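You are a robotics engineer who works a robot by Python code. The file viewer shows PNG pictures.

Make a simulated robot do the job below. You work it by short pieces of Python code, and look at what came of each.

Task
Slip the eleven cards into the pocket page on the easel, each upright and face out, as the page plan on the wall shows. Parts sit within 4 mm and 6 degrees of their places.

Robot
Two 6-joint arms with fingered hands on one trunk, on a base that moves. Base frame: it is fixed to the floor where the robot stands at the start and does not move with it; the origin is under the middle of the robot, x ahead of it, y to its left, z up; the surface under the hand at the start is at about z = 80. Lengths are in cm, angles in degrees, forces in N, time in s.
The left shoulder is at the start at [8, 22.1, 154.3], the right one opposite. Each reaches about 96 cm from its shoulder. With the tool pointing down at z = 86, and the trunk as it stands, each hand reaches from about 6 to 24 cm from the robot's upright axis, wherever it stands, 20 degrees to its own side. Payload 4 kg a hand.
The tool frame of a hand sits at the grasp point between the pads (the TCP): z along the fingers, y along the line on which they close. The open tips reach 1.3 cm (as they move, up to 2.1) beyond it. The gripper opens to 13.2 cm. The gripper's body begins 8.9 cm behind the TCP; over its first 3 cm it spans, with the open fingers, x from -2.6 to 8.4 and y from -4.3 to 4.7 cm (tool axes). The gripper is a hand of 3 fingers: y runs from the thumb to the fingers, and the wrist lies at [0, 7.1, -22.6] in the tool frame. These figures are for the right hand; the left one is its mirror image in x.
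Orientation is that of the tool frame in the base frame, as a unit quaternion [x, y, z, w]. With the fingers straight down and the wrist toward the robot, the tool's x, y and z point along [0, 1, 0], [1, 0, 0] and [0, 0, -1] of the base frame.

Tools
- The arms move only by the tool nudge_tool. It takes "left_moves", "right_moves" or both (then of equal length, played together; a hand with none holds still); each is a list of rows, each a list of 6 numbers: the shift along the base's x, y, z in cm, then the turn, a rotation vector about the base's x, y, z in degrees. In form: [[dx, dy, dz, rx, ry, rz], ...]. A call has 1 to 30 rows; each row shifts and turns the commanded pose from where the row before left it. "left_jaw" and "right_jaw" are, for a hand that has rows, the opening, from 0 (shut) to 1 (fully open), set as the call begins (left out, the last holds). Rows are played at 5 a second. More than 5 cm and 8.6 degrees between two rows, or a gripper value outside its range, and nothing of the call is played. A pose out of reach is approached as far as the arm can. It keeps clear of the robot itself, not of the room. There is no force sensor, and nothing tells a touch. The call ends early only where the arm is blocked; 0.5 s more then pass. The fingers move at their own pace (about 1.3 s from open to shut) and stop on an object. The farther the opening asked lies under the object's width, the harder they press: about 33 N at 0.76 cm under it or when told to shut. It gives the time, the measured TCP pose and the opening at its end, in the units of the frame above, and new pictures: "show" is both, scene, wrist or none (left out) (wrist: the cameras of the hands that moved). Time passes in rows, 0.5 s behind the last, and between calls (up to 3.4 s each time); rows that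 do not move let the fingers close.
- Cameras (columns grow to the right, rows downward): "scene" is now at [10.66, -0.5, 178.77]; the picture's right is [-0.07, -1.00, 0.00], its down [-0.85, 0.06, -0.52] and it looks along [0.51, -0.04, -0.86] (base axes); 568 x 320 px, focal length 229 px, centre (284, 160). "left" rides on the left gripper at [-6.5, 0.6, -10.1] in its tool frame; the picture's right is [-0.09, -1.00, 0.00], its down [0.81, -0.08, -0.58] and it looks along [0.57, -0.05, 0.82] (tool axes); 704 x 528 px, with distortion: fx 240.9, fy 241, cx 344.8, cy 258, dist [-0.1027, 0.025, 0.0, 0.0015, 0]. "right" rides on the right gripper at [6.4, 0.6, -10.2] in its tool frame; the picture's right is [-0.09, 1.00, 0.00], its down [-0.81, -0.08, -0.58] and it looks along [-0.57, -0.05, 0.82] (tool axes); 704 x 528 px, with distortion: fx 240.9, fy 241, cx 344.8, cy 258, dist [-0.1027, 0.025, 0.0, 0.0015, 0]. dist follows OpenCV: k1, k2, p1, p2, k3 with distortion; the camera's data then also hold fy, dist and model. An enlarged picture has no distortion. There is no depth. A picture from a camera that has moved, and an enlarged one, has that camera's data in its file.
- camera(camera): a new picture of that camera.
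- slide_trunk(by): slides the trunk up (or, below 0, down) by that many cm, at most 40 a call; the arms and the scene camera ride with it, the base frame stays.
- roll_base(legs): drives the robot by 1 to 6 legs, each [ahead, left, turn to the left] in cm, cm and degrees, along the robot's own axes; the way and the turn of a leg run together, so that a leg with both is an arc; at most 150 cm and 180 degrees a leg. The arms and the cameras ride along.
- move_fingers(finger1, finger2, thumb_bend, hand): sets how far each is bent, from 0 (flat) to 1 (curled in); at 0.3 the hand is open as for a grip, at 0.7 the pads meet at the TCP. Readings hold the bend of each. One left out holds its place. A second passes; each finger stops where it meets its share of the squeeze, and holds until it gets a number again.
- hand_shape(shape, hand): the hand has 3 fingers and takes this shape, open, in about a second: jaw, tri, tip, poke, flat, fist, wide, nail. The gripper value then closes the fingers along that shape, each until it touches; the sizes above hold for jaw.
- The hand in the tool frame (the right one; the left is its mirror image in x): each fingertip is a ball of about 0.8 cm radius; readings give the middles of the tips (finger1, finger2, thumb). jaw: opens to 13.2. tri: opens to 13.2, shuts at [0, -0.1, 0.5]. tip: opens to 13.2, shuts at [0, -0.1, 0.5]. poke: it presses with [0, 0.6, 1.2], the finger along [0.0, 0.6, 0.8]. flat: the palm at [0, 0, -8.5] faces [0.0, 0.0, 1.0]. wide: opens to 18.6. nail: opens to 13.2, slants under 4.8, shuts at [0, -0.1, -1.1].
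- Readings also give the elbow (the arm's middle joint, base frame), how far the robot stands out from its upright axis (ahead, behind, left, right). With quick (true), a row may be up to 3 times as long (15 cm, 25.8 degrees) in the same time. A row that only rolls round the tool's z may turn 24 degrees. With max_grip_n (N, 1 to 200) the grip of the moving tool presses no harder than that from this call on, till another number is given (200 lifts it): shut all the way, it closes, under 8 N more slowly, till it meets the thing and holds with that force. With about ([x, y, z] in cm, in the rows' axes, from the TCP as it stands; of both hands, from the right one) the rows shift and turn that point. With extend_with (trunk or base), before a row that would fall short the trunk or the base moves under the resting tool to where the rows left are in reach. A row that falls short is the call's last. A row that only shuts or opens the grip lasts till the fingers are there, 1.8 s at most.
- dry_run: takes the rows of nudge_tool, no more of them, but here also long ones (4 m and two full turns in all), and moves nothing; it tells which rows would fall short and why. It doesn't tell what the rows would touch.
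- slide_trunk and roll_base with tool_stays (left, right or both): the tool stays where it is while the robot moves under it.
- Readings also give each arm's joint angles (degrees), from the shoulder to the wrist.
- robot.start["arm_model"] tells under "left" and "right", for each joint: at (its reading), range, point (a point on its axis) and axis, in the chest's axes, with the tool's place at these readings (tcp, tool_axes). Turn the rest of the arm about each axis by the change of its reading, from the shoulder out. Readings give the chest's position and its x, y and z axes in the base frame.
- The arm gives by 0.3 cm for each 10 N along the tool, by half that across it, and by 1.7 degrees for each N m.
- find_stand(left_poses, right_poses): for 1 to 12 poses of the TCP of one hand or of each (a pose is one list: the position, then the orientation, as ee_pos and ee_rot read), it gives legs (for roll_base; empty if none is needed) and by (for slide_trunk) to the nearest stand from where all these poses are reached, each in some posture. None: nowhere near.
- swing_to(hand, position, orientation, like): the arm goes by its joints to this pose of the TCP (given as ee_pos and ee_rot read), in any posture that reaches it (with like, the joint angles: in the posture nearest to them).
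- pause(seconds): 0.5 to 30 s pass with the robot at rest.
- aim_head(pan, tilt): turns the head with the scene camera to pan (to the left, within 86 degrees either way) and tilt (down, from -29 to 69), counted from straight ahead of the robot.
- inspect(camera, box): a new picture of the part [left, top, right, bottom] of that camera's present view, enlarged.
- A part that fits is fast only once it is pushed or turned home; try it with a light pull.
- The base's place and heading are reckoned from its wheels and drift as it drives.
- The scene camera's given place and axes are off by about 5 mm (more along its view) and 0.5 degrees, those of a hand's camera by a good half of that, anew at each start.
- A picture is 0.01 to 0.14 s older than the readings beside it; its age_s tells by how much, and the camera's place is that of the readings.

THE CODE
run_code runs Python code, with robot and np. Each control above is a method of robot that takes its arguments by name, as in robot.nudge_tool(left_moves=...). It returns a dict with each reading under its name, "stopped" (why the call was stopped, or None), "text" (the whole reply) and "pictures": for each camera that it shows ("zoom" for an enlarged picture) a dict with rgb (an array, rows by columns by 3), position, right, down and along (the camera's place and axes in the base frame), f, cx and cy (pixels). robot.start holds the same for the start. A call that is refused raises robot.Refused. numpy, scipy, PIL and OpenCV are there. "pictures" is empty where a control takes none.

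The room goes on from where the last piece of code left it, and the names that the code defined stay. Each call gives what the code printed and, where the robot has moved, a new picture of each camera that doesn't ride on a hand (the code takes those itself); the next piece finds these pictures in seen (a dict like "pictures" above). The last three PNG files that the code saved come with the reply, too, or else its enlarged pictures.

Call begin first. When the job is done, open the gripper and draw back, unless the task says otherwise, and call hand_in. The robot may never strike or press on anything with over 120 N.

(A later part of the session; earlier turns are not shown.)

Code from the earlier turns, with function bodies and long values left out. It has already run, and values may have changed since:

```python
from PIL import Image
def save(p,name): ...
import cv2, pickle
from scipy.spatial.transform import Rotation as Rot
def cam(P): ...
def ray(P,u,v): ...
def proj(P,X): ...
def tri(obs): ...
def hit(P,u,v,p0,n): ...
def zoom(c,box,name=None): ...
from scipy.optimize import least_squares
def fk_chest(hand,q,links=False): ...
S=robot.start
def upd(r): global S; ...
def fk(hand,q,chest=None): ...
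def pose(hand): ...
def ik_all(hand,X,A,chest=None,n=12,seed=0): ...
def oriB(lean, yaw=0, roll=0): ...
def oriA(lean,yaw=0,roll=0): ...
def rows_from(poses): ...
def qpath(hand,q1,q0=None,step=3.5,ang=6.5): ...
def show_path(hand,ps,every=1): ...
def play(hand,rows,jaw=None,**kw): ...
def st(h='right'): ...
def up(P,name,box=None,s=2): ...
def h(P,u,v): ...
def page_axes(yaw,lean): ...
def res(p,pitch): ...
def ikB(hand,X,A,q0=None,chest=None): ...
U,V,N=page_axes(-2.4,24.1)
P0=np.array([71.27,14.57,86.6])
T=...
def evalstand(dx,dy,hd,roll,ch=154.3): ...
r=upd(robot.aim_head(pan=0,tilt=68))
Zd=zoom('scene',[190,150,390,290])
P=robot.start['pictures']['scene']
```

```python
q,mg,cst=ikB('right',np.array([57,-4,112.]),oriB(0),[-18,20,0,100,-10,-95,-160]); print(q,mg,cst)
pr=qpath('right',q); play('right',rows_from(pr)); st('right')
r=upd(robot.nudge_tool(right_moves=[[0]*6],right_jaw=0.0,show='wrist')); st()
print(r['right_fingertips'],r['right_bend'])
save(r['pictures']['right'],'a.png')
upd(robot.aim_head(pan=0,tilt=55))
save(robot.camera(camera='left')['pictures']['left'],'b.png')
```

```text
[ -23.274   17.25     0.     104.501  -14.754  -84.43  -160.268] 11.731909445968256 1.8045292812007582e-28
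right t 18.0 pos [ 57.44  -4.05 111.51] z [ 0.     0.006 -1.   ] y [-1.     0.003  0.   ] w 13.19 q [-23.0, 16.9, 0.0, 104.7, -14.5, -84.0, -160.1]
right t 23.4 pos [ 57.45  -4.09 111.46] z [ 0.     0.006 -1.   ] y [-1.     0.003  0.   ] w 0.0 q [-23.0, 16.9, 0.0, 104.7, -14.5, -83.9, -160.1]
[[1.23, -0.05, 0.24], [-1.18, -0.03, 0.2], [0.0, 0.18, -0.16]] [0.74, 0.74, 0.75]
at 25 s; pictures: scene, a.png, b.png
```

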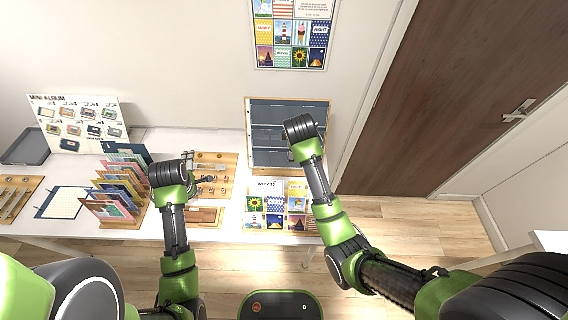

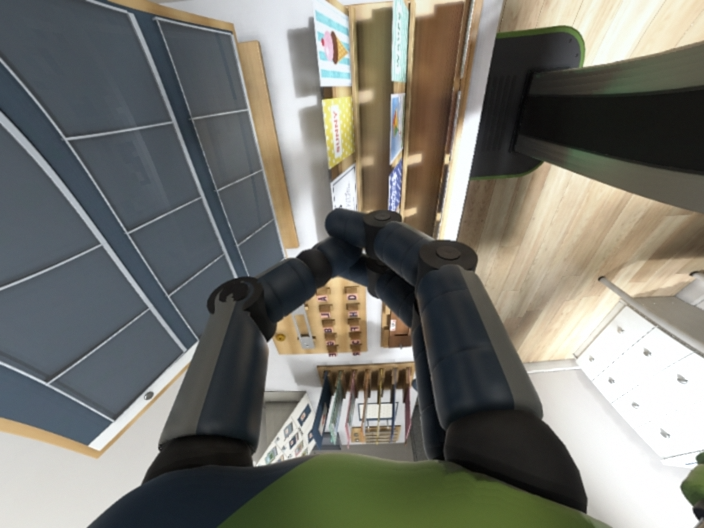

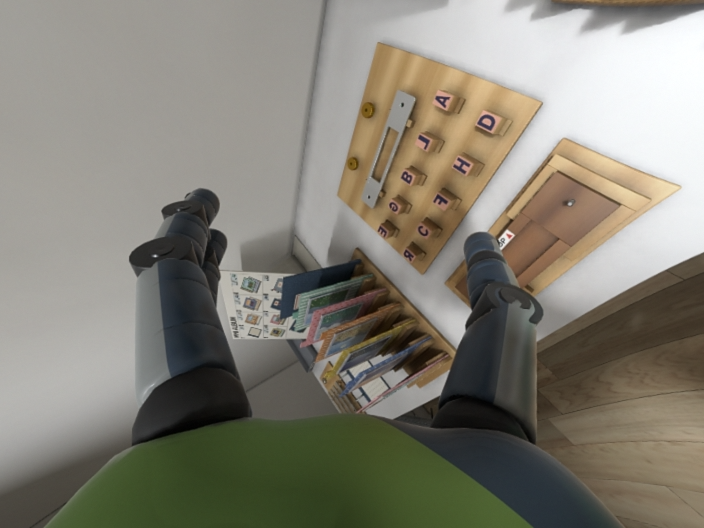

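```python
ims=[]
def grab(lbl):
    p=zoom('right',[120,130,600,490]); im=cv2.resize(p['rgb'],(470,352),interpolation=cv2.INTER_AREA); cv2.putText(im,lbl,(5,20),0,0.6,(255,0,0),2); ims.append(im)
def tile(ims,name,n=3):
    ims=list(ims)
    while len(ims)%n: ims.append(np.zeros_like(ims[0]))
    Image.fromarray(np.vstack([np.hstack(ims[i:i+n]) for i in range(0,len(ims),n)])).save(name)
for sh in ('jaw','tri','tip','nail'):
    r=upd(robot.hand_shape(shape=sh,hand='right'))
    for j in (0.15,0.02):
        r=upd(robot.nudge_tool(right_moves=[[0]*6],right_jaw=j,max_grip_n=10)); print(sh,j,r['right_gripper_width'],r['right_fingertips'],r['right_bend'])
    grab(sh)
upd(robot.hand_shape(shape='flat',hand='right')); print(S['right_fingertips'],S['right_bend']); grab('flat')
upd(robot.hand_shape(shape='poke',hand='right')); print(S['right_fingertips'],S['right_bend']); grab('poke')
tile(ims,'a.png')
upd(robot.hand_shape(shape='jaw',hand='right'))
ims=[]
for f,t in [(0,0),(0.15,0.15),(0.5,0.5),(0.8,0.55),(0.9,0.45),(1.0,0.3)]:
    r=upd(robot.move_fingers(finger1=f,finger2=f,thumb_bend=t,hand='right')); r=upd(robot.pause(seconds=0.6)); print(f,t,r['right_fingertips'],r['right_bend']); grab(f'{f},{t}')
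tile(ims,'b.png')
```

```text
jaw 0.15 1.9 [[1.19, 1.75, 0.55], [-1.17, 1.76, 0.49], [-0.04, -1.8, 0.33]] [0.64, 0.64, 0.64]
jaw 0.02 0.26 [[1.29, 0.9, 0.55], [-1.21, 0.8, 0.58], [-0.05, -0.97, 0.41]] [0.7, 0.7, 0.69]
tri 0.15 1.98 [[1.21, 1.81, 0.53], [-1.21, 1.79, 0.48], [0.05, -1.91, 0.43]] [0.64, 0.64, 0.64]
tri 0.02 0.35 [[1.26, 0.52, 0.35], [-1.22, 0.56, 0.36], [0.0, -0.55, 0.07]] [0.72, 0.72, 0.76]
tip 0.15 1.87 [[1.18, 1.78, 0.58], [-1.23, 1.78, 0.51], [0.02, -1.93, 0.37]] [0.64, 0.64, 0.64]
tip 0.02 0.43 [[1.22, 1.07, 0.43], [-1.21, 0.9, 0.51], [0.05, -1.12, 0.41]] [0.69, 0.69, 0.68]
nail 0.15 1.97 [[1.18, 1.73, -1.12], [-1.2, 1.63, -1.08], [0.01, -1.8, -1.19]] [0.7, 0.7, 0.49]
nail 0.02 0.35 [[1.19, 0.95, -1.09], [-1.19, 0.88, -1.17], [0.06, -0.92, -1.28]] [0.74, 0.74, 0.58]
[[1.24, 2.23, 1.65], [-1.2, 2.17, 1.62], [0.04, 2.01, 0.19]] [0.57, 0.57, 0.04]
[[1.13, 1.29, -2.09], [-1.21, 1.31, -2.03], [-0.03, 2.7, -1.32]] [0.75, 0.75, 0.73]
0 0 [[1.24, 10.28, -1.22], [-1.2, 10.3, -1.28], [0.09, -10.29, -1.35]] [0.01, 0.01, 0.11]
0.15 0.15 [[1.26, 9.56, -0.59], [-1.28, 9.6, -0.54], [0.09, -9.02, -0.4]] [0.07, 0.07, 0.14]
0.5 0.5 [[1.17, 7.85, 0.47], [-1.2, 8.14, 0.22], [0.0, -6.11, 0.67]] [0.23, 0.23, 0.35]
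0.8 0.55 [[1.18, 3.9, 1.5], [-1.25, 3.69, 1.39], [-0.05, -3.43, 0.47]] [0.47, 0.5, 0.55]
0.9 0.45 [[1.23, 1.32, 1.31], [-1.14, -0.53, 0.17], [0.0, -5.01, 0.37]] [0.63, 0.76, 0.46]
1.0 0.3 [[1.22, -0.74, 0.17], [-1.19, -2.07, -1.58], [-0.03, -6.9, 0.54]] [0.76, 0.87, 0.32]
at 58 s; pictures: scene, a.png, b.png
```

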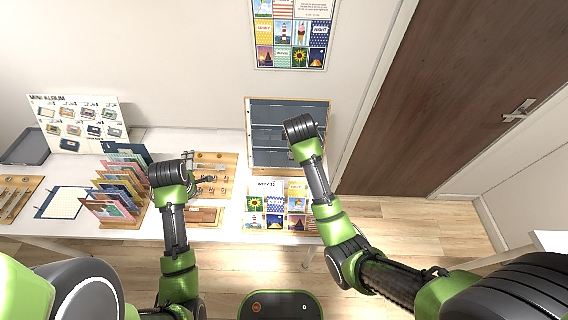

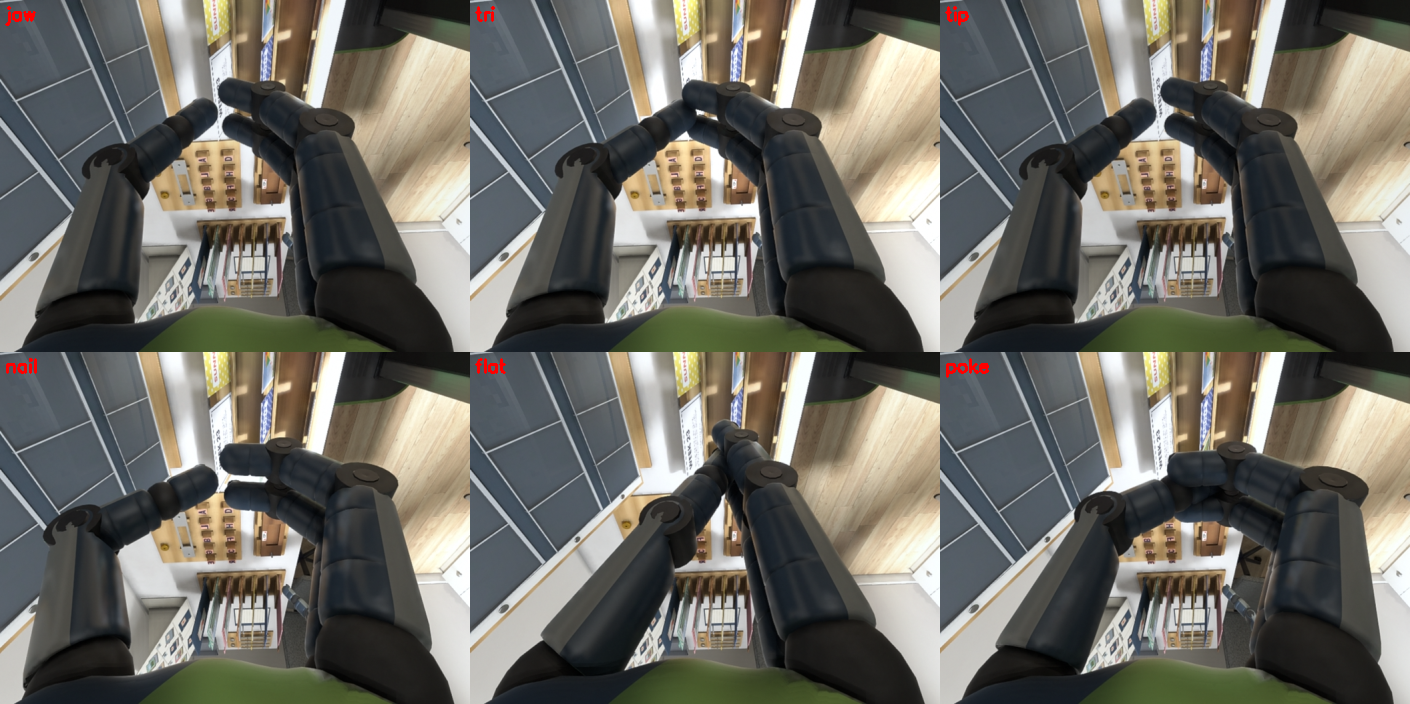

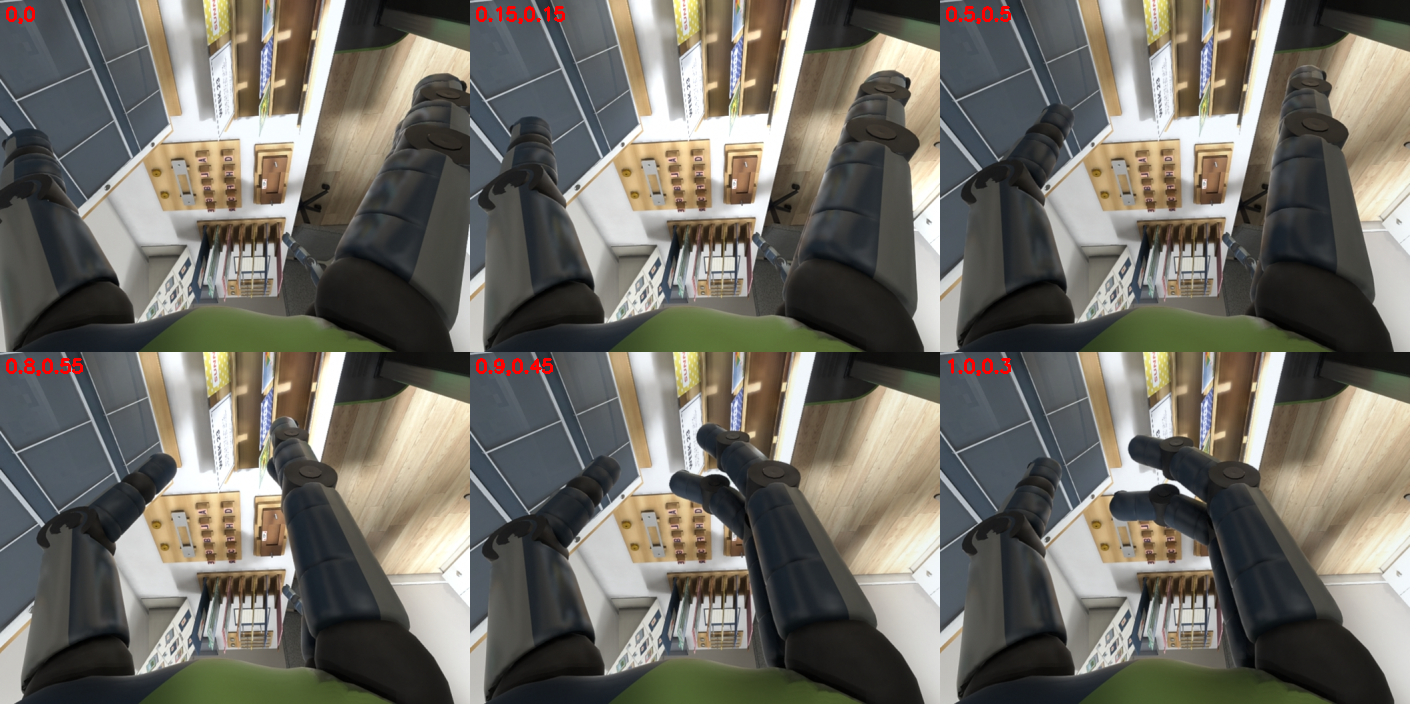

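```python
upd(robot.hand_shape(shape='jaw',hand='right'))
r=upd(robot.nudge_tool(right_moves=[[0]*6],right_jaw=0.1,max_grip_n=200,show='wrist')); st(); W1=r['pictures']['right']; print(r['right_fingertips'])
W1a=zoom('right',[100,0,260,120],'a.png'); W1b=zoom('right',[0,60,160,180],'b.png');W1c=zoom('right',[0,200,220,440],'c.png')
```

```text
right t 61.3 pos [ 57.3   -4.16 111.37] z [ 0.     0.006 -1.   ] y [-1.     0.003  0.   ] w 1.16 q [-23.0, 16.9, 0.0, 104.7, -14.5, -83.9, -160.1]
[[1.16, 1.01, 0.36], [-1.24, 1.07, 0.35], [-0.06, -0.93, 0.17]]
at 61 s; pictures: scene, a.png, b.png, c.png
```

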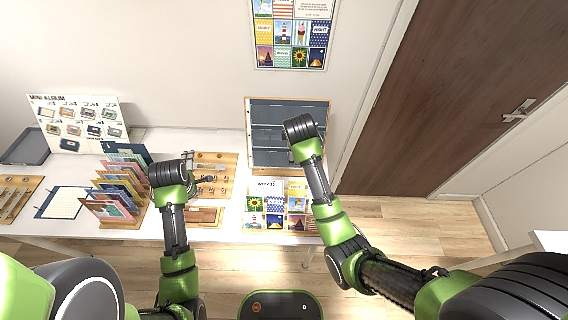

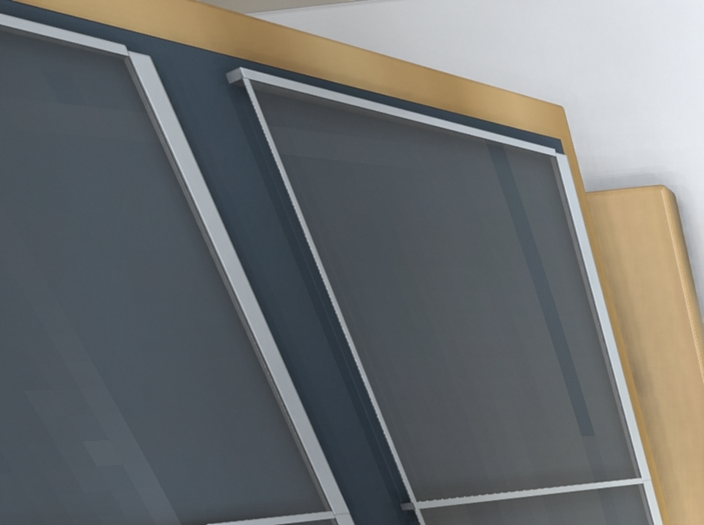

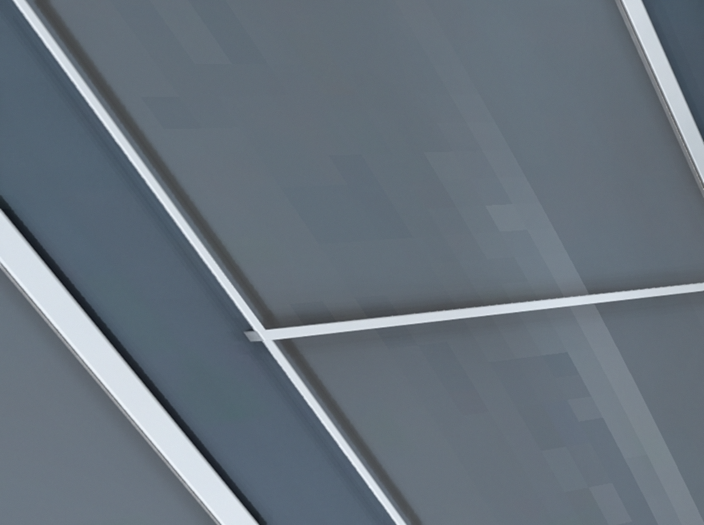

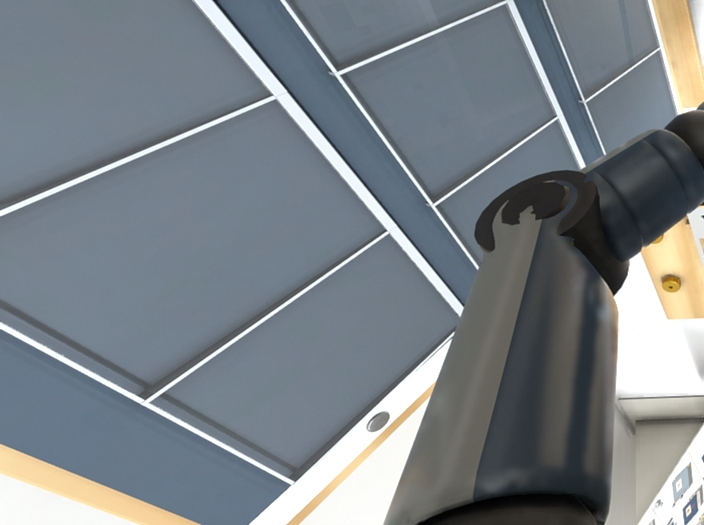

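```python
T=T[:8]
for rw,cs in ((0,(.5,3.5)),(2,(.5,3))):
    for cc in cs:
        m=P0+U*8*cc+V*(rw*10.84+8.93); T.append((m+11*np.array([np.sin(.09),0,np.cos(.09)]),5))
for dx,dy,hd in [(6,-11,25),(6,-13,28),(5,-14,30),(6,-15,30)]:
    print(dx,dy,hd,evalstand(dx,dy,hd,0),evalstand(dx,dy,hd,0,157))
pl=qpath('left',[5,5,0,122,0,-100,0]); show_path('left',pl,3)
play('left',rows_from(pl)); st('left')
r=upd(robot.roll_base(legs=[[0,0,29],[-2.0,-14.9,0]])); print(r['text'])
```

```text
6 -11 25 [46.902  7.977 18.063 16.766] [45.389  8.584 21.948 20.509]
6 -13 28 [47.303  8.854 17.722 16.579] [45.805  9.502 21.584 20.328]
5 -14 30 [44.017  9.18  18.128 17.35 ] [42.376  9.829 21.983 21.075]
6 -15 30 [45.346  9.967 17.704 17.019] [43.767 10.658 21.54  20.755]
tcp [ 52.5  31.7 108. ] f [ 58.7  33.  113.5] th [ 48.3  30.8 100.7] cam [ 46.6  23.9 115. ] wr [ 40.   29.1 127.9]
tcp [ 58.8  29.1 114.7] f [ 63.9  29.9 121.2] th [ 55.8  28.7 106.8] cam [ 51.2  21.7 120.3] wr [ 42.8  27.  132.1]
tcp [ 62.3  26.9 119.7] f [ 66.7  27.3 126.7] th [ 60.3  26.7 111.4] cam [ 53.8  19.7 124.2] wr [ 44.3  25.3 135. ]
left t 63.0 pos [ 62.71  26.82 119.09] z [ 0.916  0.083 -0.392] y [0.391 0.035 0.92 ] w 13.19 q [4.9, 4.8, 0.0, 121.8, -0.2, -99.7, 0.2]
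clock: 66.6
left_ee_pos: [47.72, 39.53, 119.0]
left_ee_rot: [0.394, 0.735, 0.486, 0.261]
left_gripper_width: 13.19
left_shape: jaw
left_bend: [0.3, 0.3, 0.3]
left_fingertips: [[-1.17, 7.43, 0.49], [1.21, 7.38, 0.5], [0.01, -7.55, 0.39]]
left_joint angles: [4.9, 4.8, 0.0, 121.8, -0.2, -99.5, 0.2]
left_elbow: [7.42, 12.64, 117.37]
right_ee_pos: [57.88, 9.73, 111.46]
right_ee_rot: [0.859, -0.513, -0.002, -0.002]
right_gripper_width: 1.23
right_shape: jaw
right_bend: [0.66, 0.66, 0.66]
right_fingertips: [[1.17, 1.39, 0.5], [-1.26, 1.34, 0.54], [0.03, -1.39, 0.45]]
right_joint angles: [-23.0, 16.9, 0.0, 104.7, -14.5, -83.9, -160.1]
right_elbow: [32.13, -18.47, 119.56]
trunk travel left (down, up): [-79.6, 4.4]
robot x, y, heading: [5.41, -14.14, 28.6]
stands out: [67.3, 29.0, 30.0, 31.3]
chest position: [5.75, -13.72, 154.35]
chest axes: [[0.8792, 0.4765, -0.0025], [-0.4765, 0.8792, -0.0013], [0.0016, 0.0024, 1.0]]
head pan, tilt: [-0.1, 55.0]
at 67 s; pictures: scene
```

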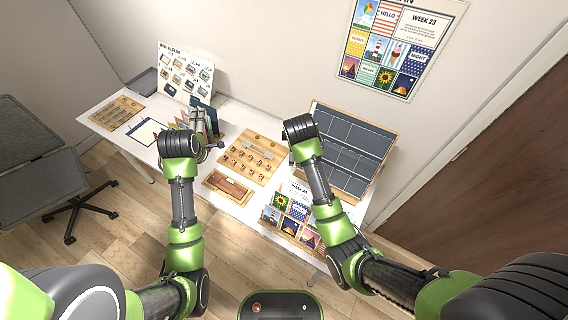

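```python
CMD={}
def sync(h='right'): CMD[h]=pose(h)
def lin(p0,p1,step=3.0,ang=6.0):
    X0,A0=p0; X1,A1=p1; rv=Rot.from_matrix(A1@A0.T).as_rotvec()
    n=int(max(1,np.ceil(np.linalg.norm(X1-X0)/step),np.ceil(np.degrees(np.linalg.norm(rv))/ang)))
    return [(X0+(X1-X0)*k/n,Rot.from_rotvec(rv*k/n).as_matrix()@A0) for k in range(n+1)]
def go(X,A=None,step=3.0,ang=6.0,h='right',jaw=None,via=(),hold=0,quiet=False,**kw):
    A=CMD[h][1] if A is None else A; ps=[CMD[h]]
    for Xv,Av in list(via)+[(np.array(X,float),A)]: ps+=lin(ps[-1],(np.array(Xv,float),Av),step,ang)[1:]
    q=S[h+'_joint angles']
    for Xp,Ap in ps[1:]:
        q,mg,cst=ikB(h,Xp,Ap,q)
        assert cst<1e-3 and mg>1.5,('unreachable',Xp,q,mg,cst)
    r=play(h,rows_from(ps)+[[0.]*6]*hold,jaw=jaw,**kw)
    CMD[h]=ps[-1]
    Xm,Am=pose(h); e=Xm-CMD[h][0]; er=np.degrees(Rot.from_matrix(Am@CMD[h][1].T).as_rotvec())
    if not quiet: print('go',Xm,'err',e.round(2),er.round(2),'w',S[h+'_gripper_width'],'t',S['clock'])
    if r.get('stopped'): sync(h); raise RuntimeError(r['text'])
    return r
sync('right'); sync('left')
views=[]
for X,l,yw,rl in [([62,6,112],0,-2.4,0),([70,8,122],0,-2.4,0),([72,-4,122],0,-2.4,0),([68,-12,112],0,-2.4,-10),([64,-2,104],0,-2.4,0),([52,-8,104],10,-2.4,0),([52,8,104],10,-2.4,0)]:
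    go(X,oriB(l,yw,rl),hold=2)
    p=robot.camera(camera='right')['pictures']['right']; p['pose']=pose('right'); views.append(p)
tile([v['rgb'] for v in views[:4]],'a.png',2); tile([v['rgb'] for v in views[4:]],'b.png',2)
upd(robot.aim_head(pan=-15,tilt=55))
```

```text
go [ 62.06   5.94 112.09] err [ 0.06 -0.06  0.09] [ 0.17  0.32 -0.03] w 1.23 t 68.2
go [ 69.95   7.86 122.01] err [-0.05 -0.14  0.01] [ 0.    0.16 -0.03] w 1.23 t 69.9
go [ 71.98  -4.14 121.89] err [-0.02 -0.14 -0.11] [ 0.17  0.32 -0.03] w 1.23 t 71.6
go [ 67.97 -12.08 112.16] err [-0.03 -0.08  0.16] [ 0.31 -0.04 -0.04] w 1.23 t 73.2
go [ 63.55  -2.16 104.1 ] err [-0.45 -0.16  0.1 ] [ 0.01  0.32 -0.19] w 1.23 t 74.7
go [ 51.92  -8.33 104.1 ] err [-0.08 -0.33  0.1 ] [ 0.1   0.23 -0.21] w 1.23 t 76.5
go [ 51.98   7.86 104.02] err [-0.02 -0.14  0.02] [ 0.02  0.15 -0.21] w 1.23 t 78.6
at 80 s; pictures: scene, a.png, b.png
```

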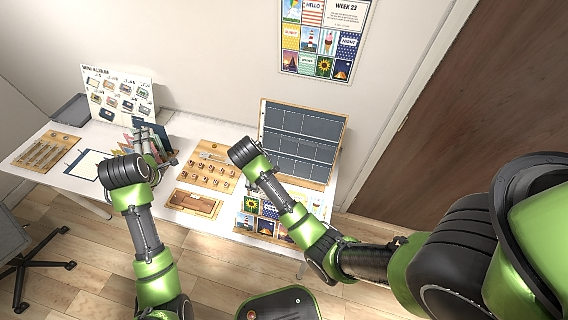

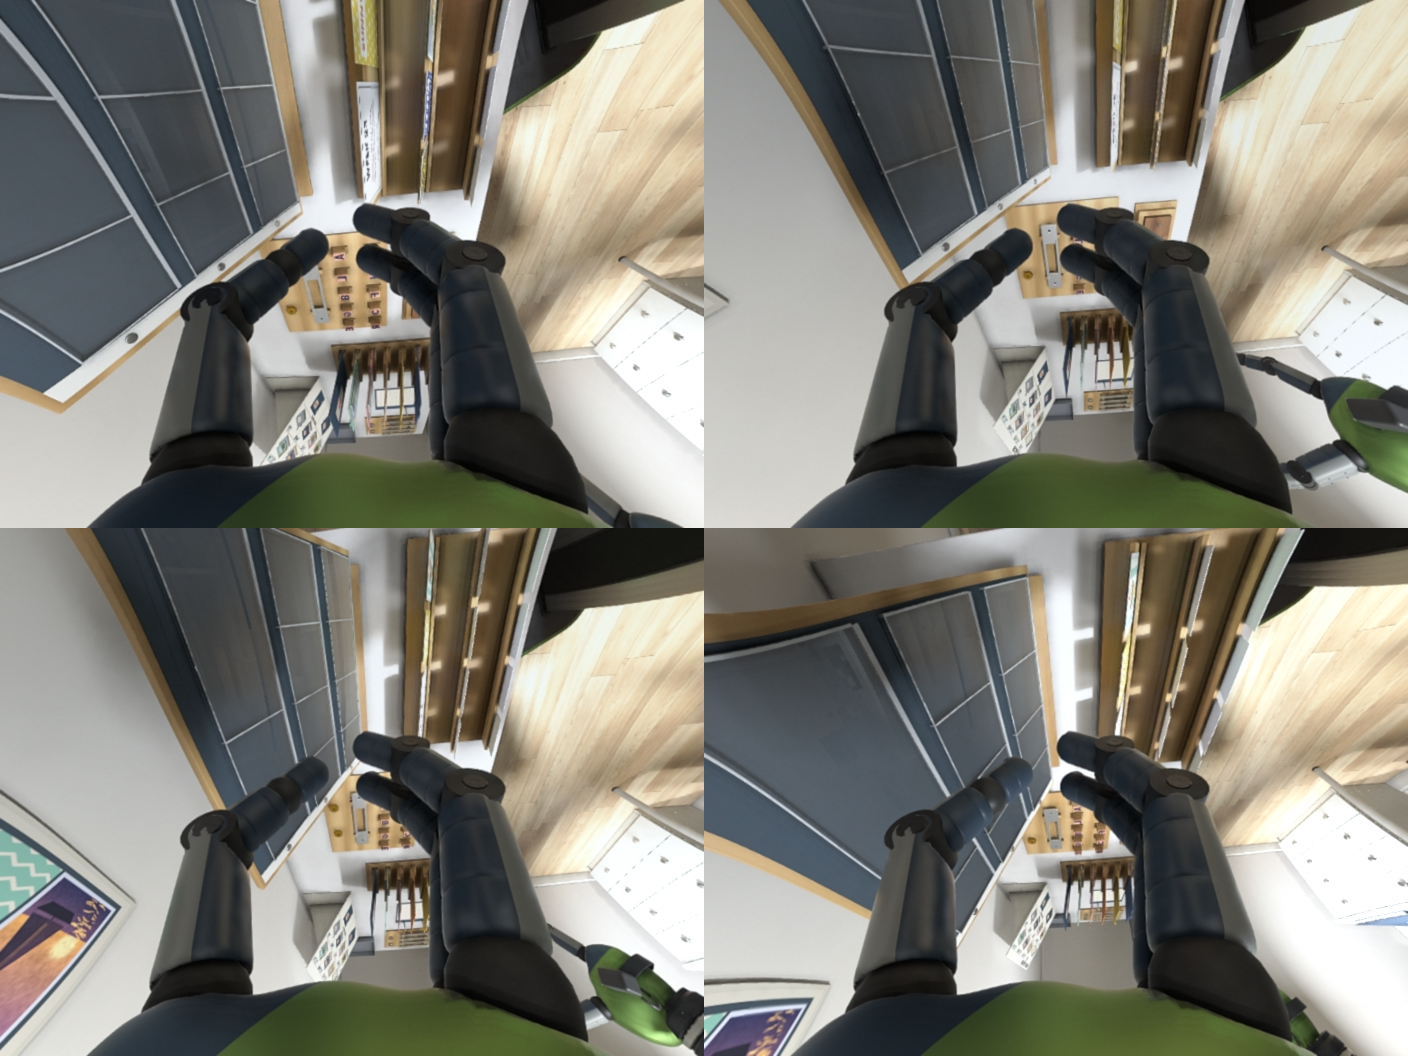

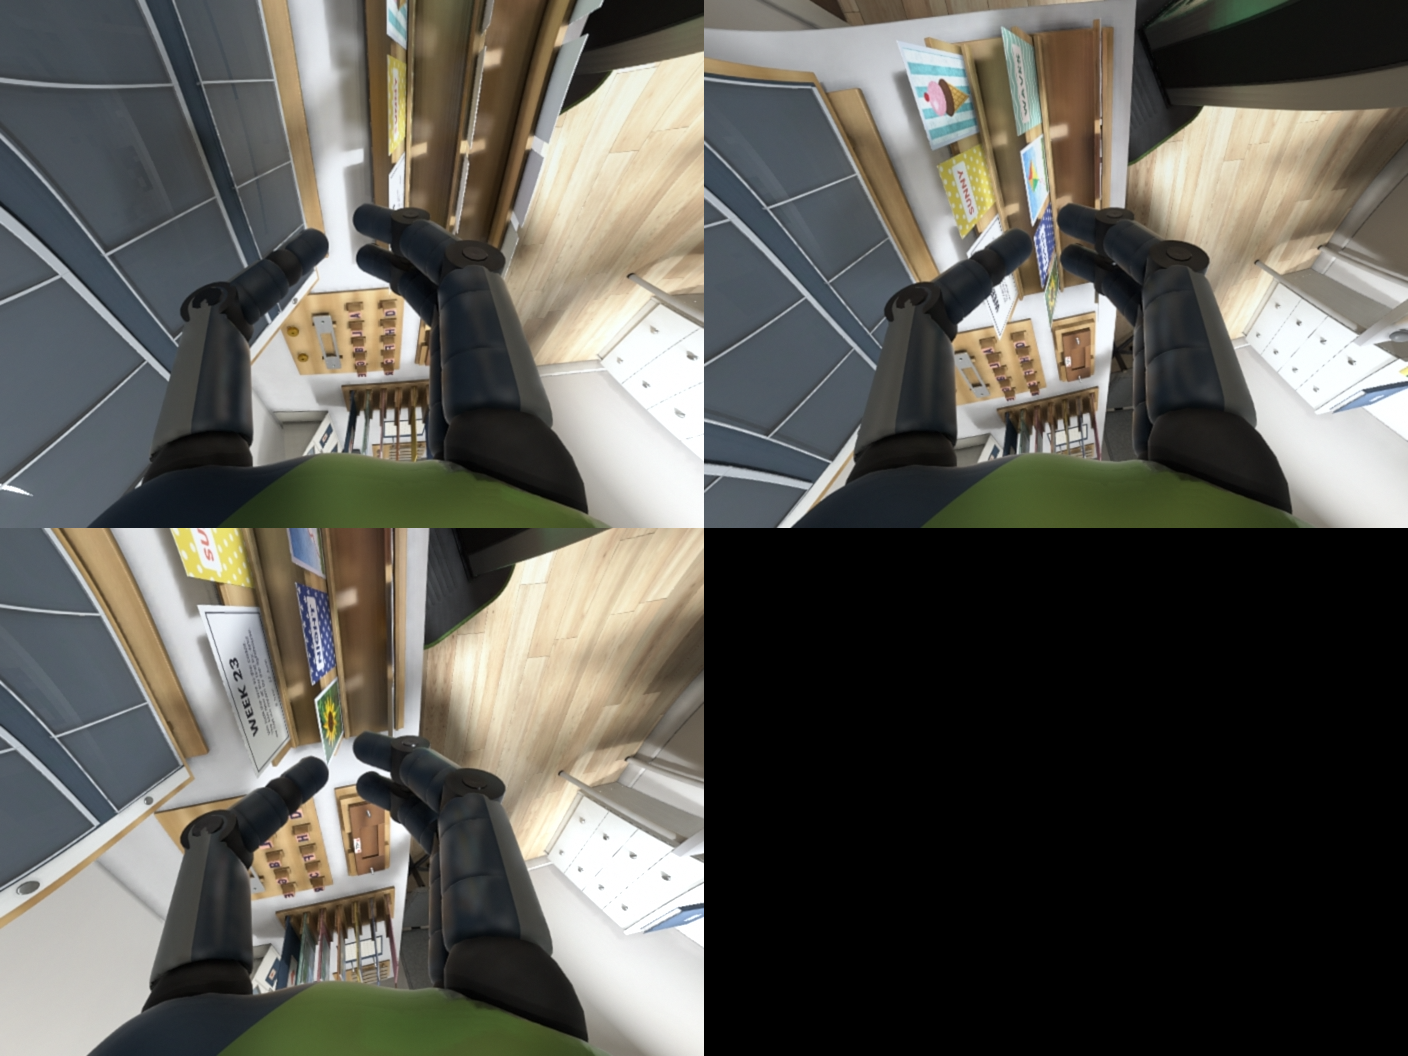

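```python
from scipy.ndimage import map_coordinates, gaussian_filter1d
# page params: origin(3) yaw lean pitch rowpitch height dm(mouth proud over bottom seam)
def ppt(p,cc,rw,t,dn=0):
    U,V,N=page_axes(p[3],p[4]); return p[:3]+U*cc*p[5]+V*(rw*p[6]+t*p[7])+N*(t*p[8]+dn)
man=[(0,1,2,1,100,96),(0,1,2,0,203,90),(0,0,2,1,222,88),(0,0,2,0,272,86),(0,1,1,1,157,205),(0,1,1,0,228,174),(0,0,1,1,245,167),(0,0,1,0,288,149),(0,2,2,0,55,98),(0,2,1,0,133,217),(0,2,0,0,181,286),(0,2,0,1,83,363),
(2,2,2,1,226,215),(2,1,3,1,280,98),(2,1,3,0,321,95),(4,1,3,0,173,85),(4,0,3,1,200,82),(4,0,3,0,274,81),(4,1,2,1,107,253),(4,1,2,0,216,198),(4,0,2,1,237,188),(4,0,2,0,291,162)]
def res(p): return np.concatenate([proj(views[k],ppt(p,cc,rw,t))[0]-[u,v] for k,rw,cc,t,u,v in man])
s=least_squares(res,[71,14,87,-2.4,24,8,10.8,8.9,0.2]); print(s.x,np.sqrt(np.mean(s.fun**2))); PG=s.x
def segs():
    out=[]
    for rw in range(3):
        for cc in range(5):
            if rw==2 and cc==3: continue
            out.append(('d',[(cc,rw,t) for t in np.linspace(.08,.92,14)]))
        out.append(('l',[(cc,rw,1) for cc in np.arange(.1,4,.1) if abs(cc-round(cc))>.05]))
    return out
def overlay(P,p):
    im=P['rgb'].copy()
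    for k,sg in segs():
        X=np.array([ppt(p,*a) for a in sg]); o,M=cam(P); cz=(X-o)@M.T
        for (u,v),c3 in zip(proj(P,X),cz):
            if c3[2]>0 and np.hypot(c3[0],c3[1])/c3[2]<2.2: cv2.circle(im,(int(round(u)),int(round(v))),1,(255,0,0),-1)
    return im
tile([overlay(v,PG) for v in views[:4]],'a.png',2)
```

```text
[70.391 13.068 85.779 -2.037 24.811  8.028 10.799  8.648  0.178] 0.9996267372026639
at 80 s; pictures: a.png
```

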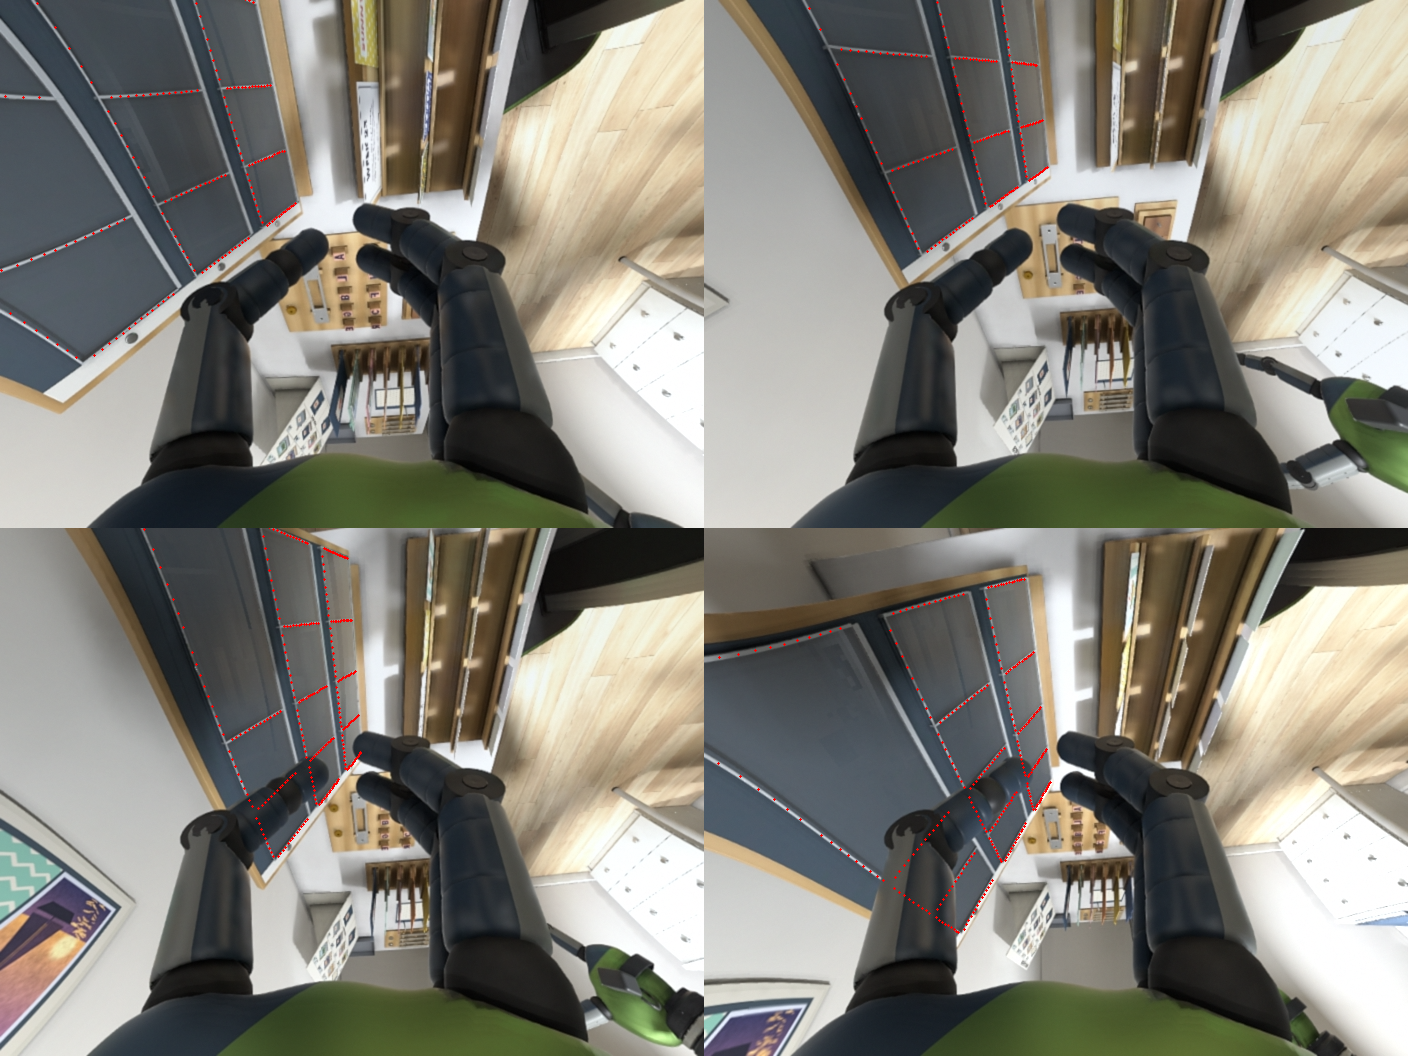

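```python
hm=np.zeros((528,704),np.uint8)
cv2.fillPoly(hm,[np.array([(60,528),(140,440),(170,290),(270,232),(320,195),(440,195),(515,240),(570,420),(660,528)])],1)
def gray(P): return P['rgb'].astype(float).mean(2)
def ridge_obs(P,p,mask=None,win=4.0,thr=18,excl=None):
    g=gray(P); H,W=g.shape; out=[]; o,M=cam(P)
    for k,sg in segs():
        for a in sg:
            if excl and excl(k,a): continue
            X=ppt(p,*a); c3=M@(X-o)
            if c3[2]<=0 or np.hypot(c3[0],c3[1])/c3[2]>2.0: continue
            a2=(a[0],a[1],a[2]+.01) if k=='d' else (a[0]+.01,a[1],a[2])
            u,u2=proj(P,np.array([X,ppt(p,*a2)])); t=(u2-u)/np.linalg.norm(u2-u); n=np.array([-t[1],t[0]])
            wpx=0.16*P['f']/np.linalg.norm(c3); w=win+wpx
            if not(w+3<u[0]<W-w-3 and w+3<u[1]<H-w-3): continue
            if mask is not None and mask[int(u[1]),int(u[0])]: continue
            ss=np.arange(-w,w+.01,.25)
            pr=np.mean([map_coordinates(g,[u[1]+ss*n[1]+j*t[1],u[0]+ss*n[0]+j*t[0]],order=1) for j in (-2,-1,0,1,2)],0)
            i=pr.argmax(); 
            if i==0 or i==len(pr)-1: continue
            bg=max(pr[:i].min(),pr[i:].min())
            if pr[i]-bg<thr or bg>150: continue
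            hv=(pr[i]+bg)/2; l=i; r_=i
            while pr[l]>hv: l-=1
            while pr[r_]>hv: r_+=1
            sl=ss[l]+.25*(hv-pr[l])/(pr[l+1]-pr[l]); sr=ss[r_]-.25*(hv-pr[r_])/(pr[r_-1]-pr[r_])
            out.append((a,u+n*(sl+sr)/2,n,(sr-sl)*np.linalg.norm(c3)/P['f'],k))
    return out
def adj(P,d):
    # d: shift (cm) and turn (deg) in the camera's own axes
    o,M=cam(P); Q=dict(P); Q['position']=o+M.T@d[:3]; M2=Rot.from_rotvec(np.radians(d[3:6])).as_matrix().T@M
    Q['right'],Q['down'],Q['along']=M2; return Q
def ppts(p,arr):
    U,V,N=page_axes(p[3],p[4]); arr=np.array(arr,float)
    return p[:3]+np.outer(arr[:,0]*p[5],U)+np.outer(arr[:,1]*p[6]+arr[:,2]*p[7],V)+np.outer(arr[:,2]*p[8],N)
def bundle(views,PG,MT):
    nv=len(views); x=np.r_[PG,MT,np.zeros(6*nv)]
    for it in range(3):
        obs=[ridge_obs(adj(adj(v,x[9:15]),x[15+6*i:21+6*i]),x[:9],hm if v.get('dist') is not None else None) for i,v in enumerate(views)]
        O=[(np.array([o[0] for o in ob]),np.array([o[1] for o in ob]),np.array([o[2] for o in ob])) for ob in obs]
        def res(x):
            out=[]
            for i,v in enumerate(views):
                d=x[15+6*i:21+6*i]; Q=adj(adj(v,x[9:15]),d); a,u,n=O[i]
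                if len(a): e=((proj(Q,ppts(x[:9],a))-u)*n).sum(1)/0.3; out.append(np.sign(e)*np.sqrt(2*(np.sqrt(1+e*e)-1))*0.5)
                out.append(d/[.08,.08,.08,.1,.1,.1])
            out.append(x[9:15]/[.3,.3,.3,.3,.3,.3]); out.append([(x[7]-8.65)/.05])
            return np.concatenate(out)
        s=least_squares(res,x); x=s.x
    print('n',[len(o) for o in obs],'rms',np.sqrt(np.mean(s.fun**2))); print('page',x[:9],'mount',x[9:15]); print(x[15:].reshape(-1,6))
    print('sd',np.sqrt(np.diag(np.linalg.inv(s.jac.T@s.jac)))[:15])
    print('seam width',np.median([o[3] for ob in obs for o in ob if o[4]=='d']))
    return x
x=bundle(views,PG,np.zeros(6)); PG=x[:9]; MT=x[9:15]
```

```text
n [125, 133, 130, 119, 100, 99, 37] rms 0.23167766865210887
page [70.506 13.147 85.771 -2.018 24.837  8.016 10.805  8.65   0.339] mount [ 0.053  0.087  0.136 -0.055 -0.143  0.056]
[[ 0.034 -0.016 -0.001 -0.022  0.022  0.014]
 [-0.036 -0.01   0.053 -0.02  -0.058 -0.039]
 [ 0.012 -0.017  0.01  -0.023 -0.004  0.055]
 [-0.002  0.035 -0.053 -0.014  0.005 -0.028]
 [-0.039  0.009  0.015  0.005  0.009  0.011]
 [ 0.003  0.008 -0.018  0.058 -0.007 -0.017]
 [ 0.031 -0.003  0.004  0.01   0.018  0.01 ]]
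sd [0.328 0.267 0.253 0.157 0.181 0.022 0.03  0.05  0.032 0.266 0.25  0.24  0.054 0.175 0.153]
seam width 0.284624280239802
at 80 s; pictures: none, as the robot has not moved
```

```python
Vw=[adj(v,MT) for v in views]
def crop(P,box,s):
    im=Image.fromarray(P['rgb']).crop(box); return np.array(im.resize((im.width*s,im.height*s),Image.BICUBIC))
for nm,o in [('ice L',[(5,229,149),(4,389,37)]),('sunny R',[(5,234,165),(4,388,52)]),('sunny L',[(5,260,239),(4,389,151),(6,187,46),(0,356,63)]),('week R',[(6,198,77),(4,390,168),(0,357,82)]),('week L',[(6,258,246),(0,364,198),(5,298,337)]),('kite L',[(5,329,224),(6,293,35)])]:
    print(nm,tri([(Vw[k],u,v) for k,u,v in o]))
# views for the rack
rv=[]
for X,l in [([46,-9,103],0),([43,2,103],0),([43,12,103],0)]:
    go(X,oriB(l,-2,-8),hold=2)
    p=robot.camera(camera='right')['pictures']['right']; p['pose']=pose('right'); rv.append(p)
tile([crop(v,(80,0,430,340),2) for v in rv],'a.png',3)
```

```text
ice L (array([ 59.047, -11.972,  91.031]), [0.13, 0.13])
sunny R (array([ 59.123, -10.83 ,  91.379]), [0.08, 0.08])
sunny L (array([59.427, -3.226, 91.218]), [0.21, 0.3, 0.12, 0.14])
week R (array([59.524, -1.543, 90.656]), [0.24, 0.34, 0.17])
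week L (array([59.63 , 12.412, 92.18 ]), [0.72, 0.92, 0.37])
kite L (array([51.935, -2.845, 90.792]), [0.07, 0.07])
go [ 45.92  -9.1  103.09] err [-0.08 -0.1   0.09] [-0.13  0.04  0.3 ] w 1.23 t 81.8
go [ 42.93   1.83 103.04] err [-0.07 -0.17  0.04] [-0.13  0.04  0.3 ] w 1.23 t 83.4
go [ 42.98  11.9  102.94] err [-0.02 -0.1  -0.06] [-0.13  0.04  0.3 ] w 1.23 t 84.8
at 85 s; pictures: scene
```

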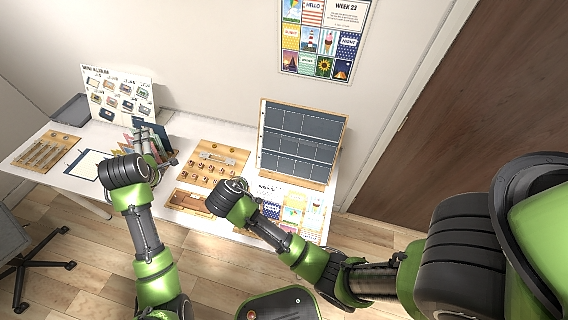

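View /workdir/runs/start0/a.png

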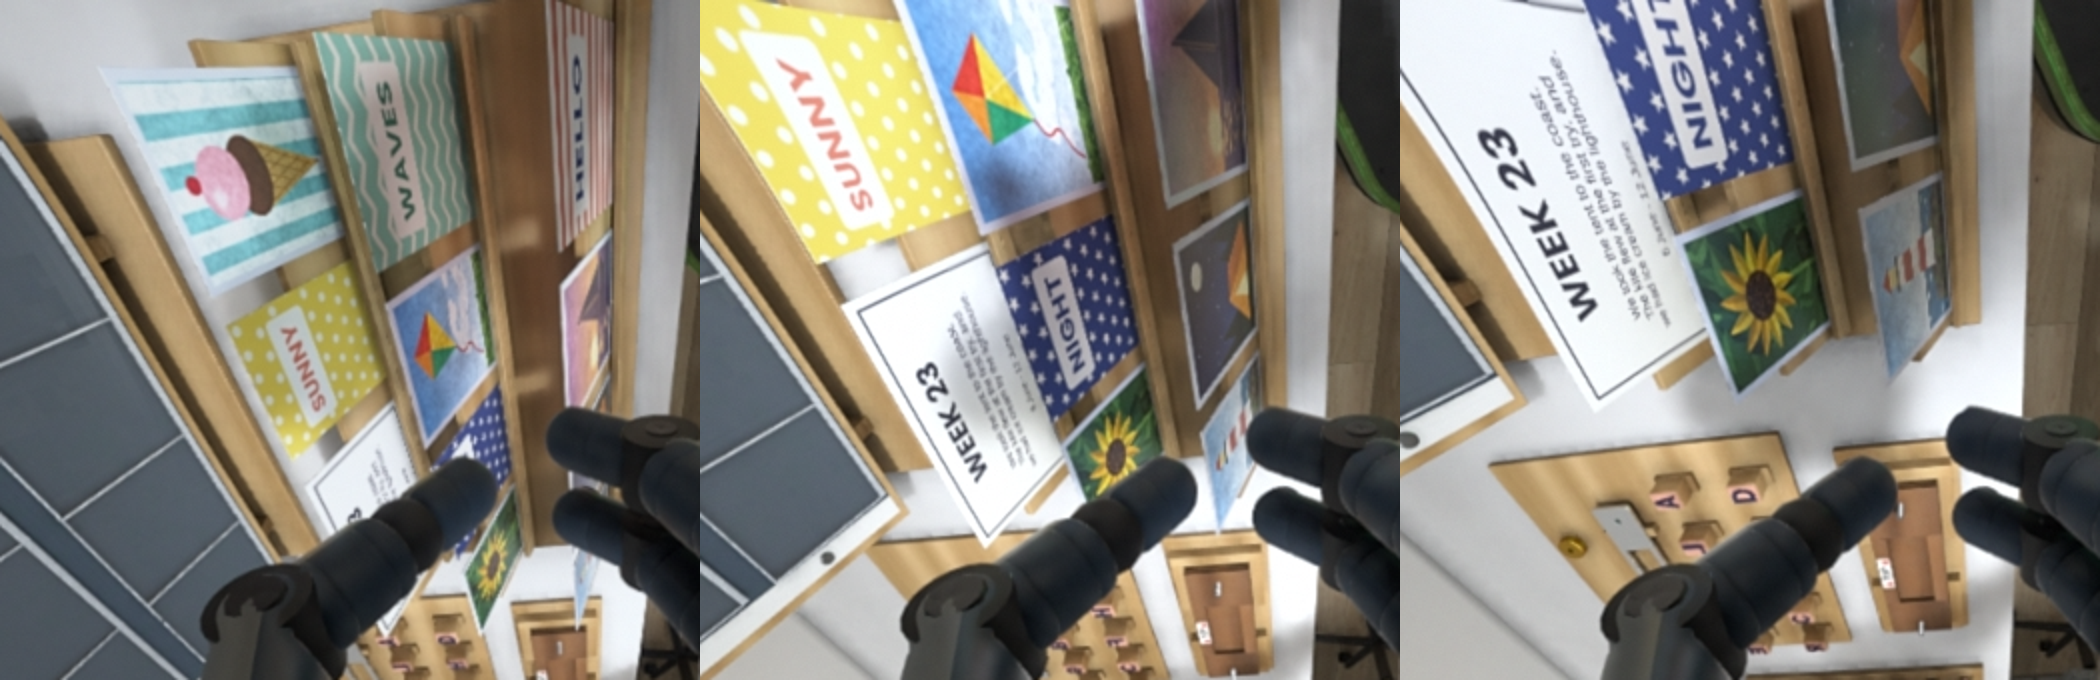

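```python
RV=[adj(v,MT) for v in rv]
def c2(k,u,v): return (RV[k],(u-700*k+.5)/2-.5+80,(v+.5)/2-.5)
rack={'light':0,'tent':0,'boat':0,'hello':0,'sunfl':1,'night':1,'kite':1,'waves':1,'week':2,'sunny':2,'ice':2}
names=list(rack)
co=[('ice',1,c2(0,98,68)),('ice',-1,c2(0,212,298)),('sunny',1,c2(0,227,327)),('sunny',-1,c2(0,294,460)),('week',1,c2(0,304,481)),('waves',1,c2(0,314,34)),('waves',-1,c2(0,378,271)),('kite',1,c2(0,386,303)),('kite',-1,c2(0,426,449)),('hello',-1,c2(0,559,251)),('boat',1,c2(0,560,286)),('sunfl',-1,c2(0,482,634)),
('sunny',-1,c2(1,820,263)),('week',1,c2(1,841,306)),('week',-1,c2(1,987,548)),('kite',-1,c2(1,983,237)),('night',1,c2(1,999,267)),('night',-1,c2(1,1055,423)),('sunfl',1,c2(1,1061,441)),('boat',-1,c2(1,1168,208)),('tent',1,c2(1,1174,243)),('tent',-1,c2(1,1199,409)),('light',1,c2(1,1201,428)),('light',-1,c2(1,1220,532)),
('week',-1,c2(2,1595,411)),('night',-1,c2(2,1660,199)),('sunfl',1,c2(2,1674,237)),('sunfl',-1,c2(2,1737,404)),('tent',-1,c2(2,1852,173)),('light',1,c2(2,1859,209)),('light',-1,c2(2,1891,381)),
('ice',-1,(Vw[4],389,37)),('sunny',1,(Vw[4],388,52)),('sunny',-1,(Vw[4],389,151)),('week',1,(Vw[4],390,168)),('ice',1,(Vw[5],192,40)),('ice',-1,(Vw[5],229,149)),('waves',1,(Vw[5],297,27)),('waves',-1,(Vw[5],314,135)),('night',1,(Vw[6],296,55)),('night',-1,(Vw[6],313,155))]
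ed=[('ice',1,c2(0,300,66)),('ice',-1,c2(0,345,236)),('kite',-1,c2(1,1103,188)),('night',-1,c2(2,1793,161)),('tent',-1,c2(2,1938,146)),('week',-1,c2(2,1705,338)),('waves',1,c2(0,446,41)),('waves',-1,c2(0,473,221))]
def ctop(p,nm,sd=0,dn=0):
    U,V,N=page_axes(p[3],p[4]); F=np.cross([0,0,1],U); w=p[6] if nm=='week' else p[5]
    return np.array([p[0],0,p[2]])+F*p[1]*rack[nm]+U*(p[7+names.index(nm)]+sd*w/2)-V*dn
def res(p):
    out=[proj(P,ctop(p,nm,sd))[0]-[u,v] for nm,sd,(P,u,v) in co]
    out+=[proj(P,ctop(p,nm,sd,p[18+i]))[0]-[u,v] for i,(nm,sd,(P,u,v)) in enumerate(ed)]
    return np.concatenate(out)
s=least_squares(res,np.r_[45,7.2,91,-2,15,7.6,15.2,[-12,-3,6,15,-11,-2,7,16,-6,7,16],[8]*8]); RK=s.x; print(s.x,np.sqrt(np.mean(s.fun**2)),np.abs(s.fun).max())
for nm in names: print(nm,ctop(RK,nm))
```

```text
[ 44.551   7.475  91.217  -1.818  21.493   7.557  15.696 -11.16   -2.469   6.384  15.284 -11.235  -2.405   6.414  15.297  -6.673   6.577  15.316   9.772
   9.425   9.031   9.145   8.885   8.447   8.976   8.968] 0.974545646502478 3.586168411162248
light [44.905 11.154 91.217]
tent [44.629  2.468 91.217]
boat [44.348 -6.381 91.217]
hello [ 44.066 -15.277  91.217]
sunfl [52.378 10.992 91.217]
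night [52.098  2.167 91.217]
kite [51.818 -6.648 91.217]
waves [ 51.536 -15.527  91.217]
week [59.704  6.195 91.217]
sunny [59.284 -7.048 91.217]
ice [ 59.006 -15.782  91.217]
at 85 s; pictures: none, as the robot has not moved
```

```python
def pick_pose(nm,lean=21,depth=1.1,du=0,dn=0):
    U,V,N=page_axes(RK[3],RK[4]); A=oriB(lean,RK[3]); c=ctop(RK,nm)-V*depth+U*du+N*dn
    return c-A@[0,0,0.45],A,V
for nm in names:
    X,A,V_=pick_pose(nm); print(nm,[ikB('right',X+V_*d,A)[1].round(1) for d in (0,6,11)])
X,A,V_=pick_pose('kite')
go(X+V_*5,A,jaw=0.15,hold=2)
def tool2w(pt,ps=None):
    X,A=ps or pose('right'); return X+np.array(pt)@A.T
def draw_balls(P):
    im=P['rgb'].copy()
    for t in S['right_fingertips']:
        c=tool2w(t); o,M=cam(P); d=(c-o)/np.linalg.norm(c-o); e1=np.cross(d,[1,0,0]); e1/=np.linalg.norm(e1); e2=np.cross(d,e1)
        for a in np.linspace(0,6.28,40):
            u,v=proj(P,c+.8*(e1*np.cos(a)+e2*np.sin(a)))[0]; cv2.circle(im,(int(round(u)),int(round(v))),1,(255,0,0),-1)
    return im
Z=zoom('right',[240,130,480,310]); Za=adj(Z,MT); im=draw_balls(Za)
for sd in (-1,0,1):
    u,v=proj(Za,ctop(RK,'kite',sd))[0]; cv2.circle(im,(int(u),int(v)),3,(0,255,0),-1)
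Image.fromarray(im).save('a.png'); print(S['right_fingertips'])
save(robot.camera(camera='right')['pictures']['right'],'b.png')
```

```text
light [np.float64(35.3), np.float64(27.5), np.float64(21.3)]
tent [np.float64(33.9), np.float64(25.9), np.float64(19.4)]
boat [np.float64(35.6), np.float64(27.1), np.float64(20.0)]
hello [np.float64(27.9), np.float64(23.6), np.float64(20.4)]
sunfl [np.float64(40.4), np.float64(32.5), np.float64(26.5)]
night [np.float64(37.5), np.float64(29.6), np.float64(23.4)]
kite [np.float64(32.4), np.float64(28.6), np.float64(22.6)]
waves [np.float64(20.2), np.float64(17.1), np.float64(14.9)]
week [np.float64(40.3), np.float64(36.3), np.float64(30.4)]
sunny [np.float64(26.3), np.float64(23.3), np.float64(21.1)]
ice [np.float64(15.2), np.float64(13.0), np.float64(11.3)]
go [53.27 -6.69 95.21] err [-0.14  0.01 -0.06] [0.02 0.03 0.17] w 1.91 t 87.0
[[1.21, 1.79, 0.58], [-1.23, 1.84, 0.47], [0.01, -1.89, 0.37]]
at 87 s; pictures: scene, a.png, b.png
```

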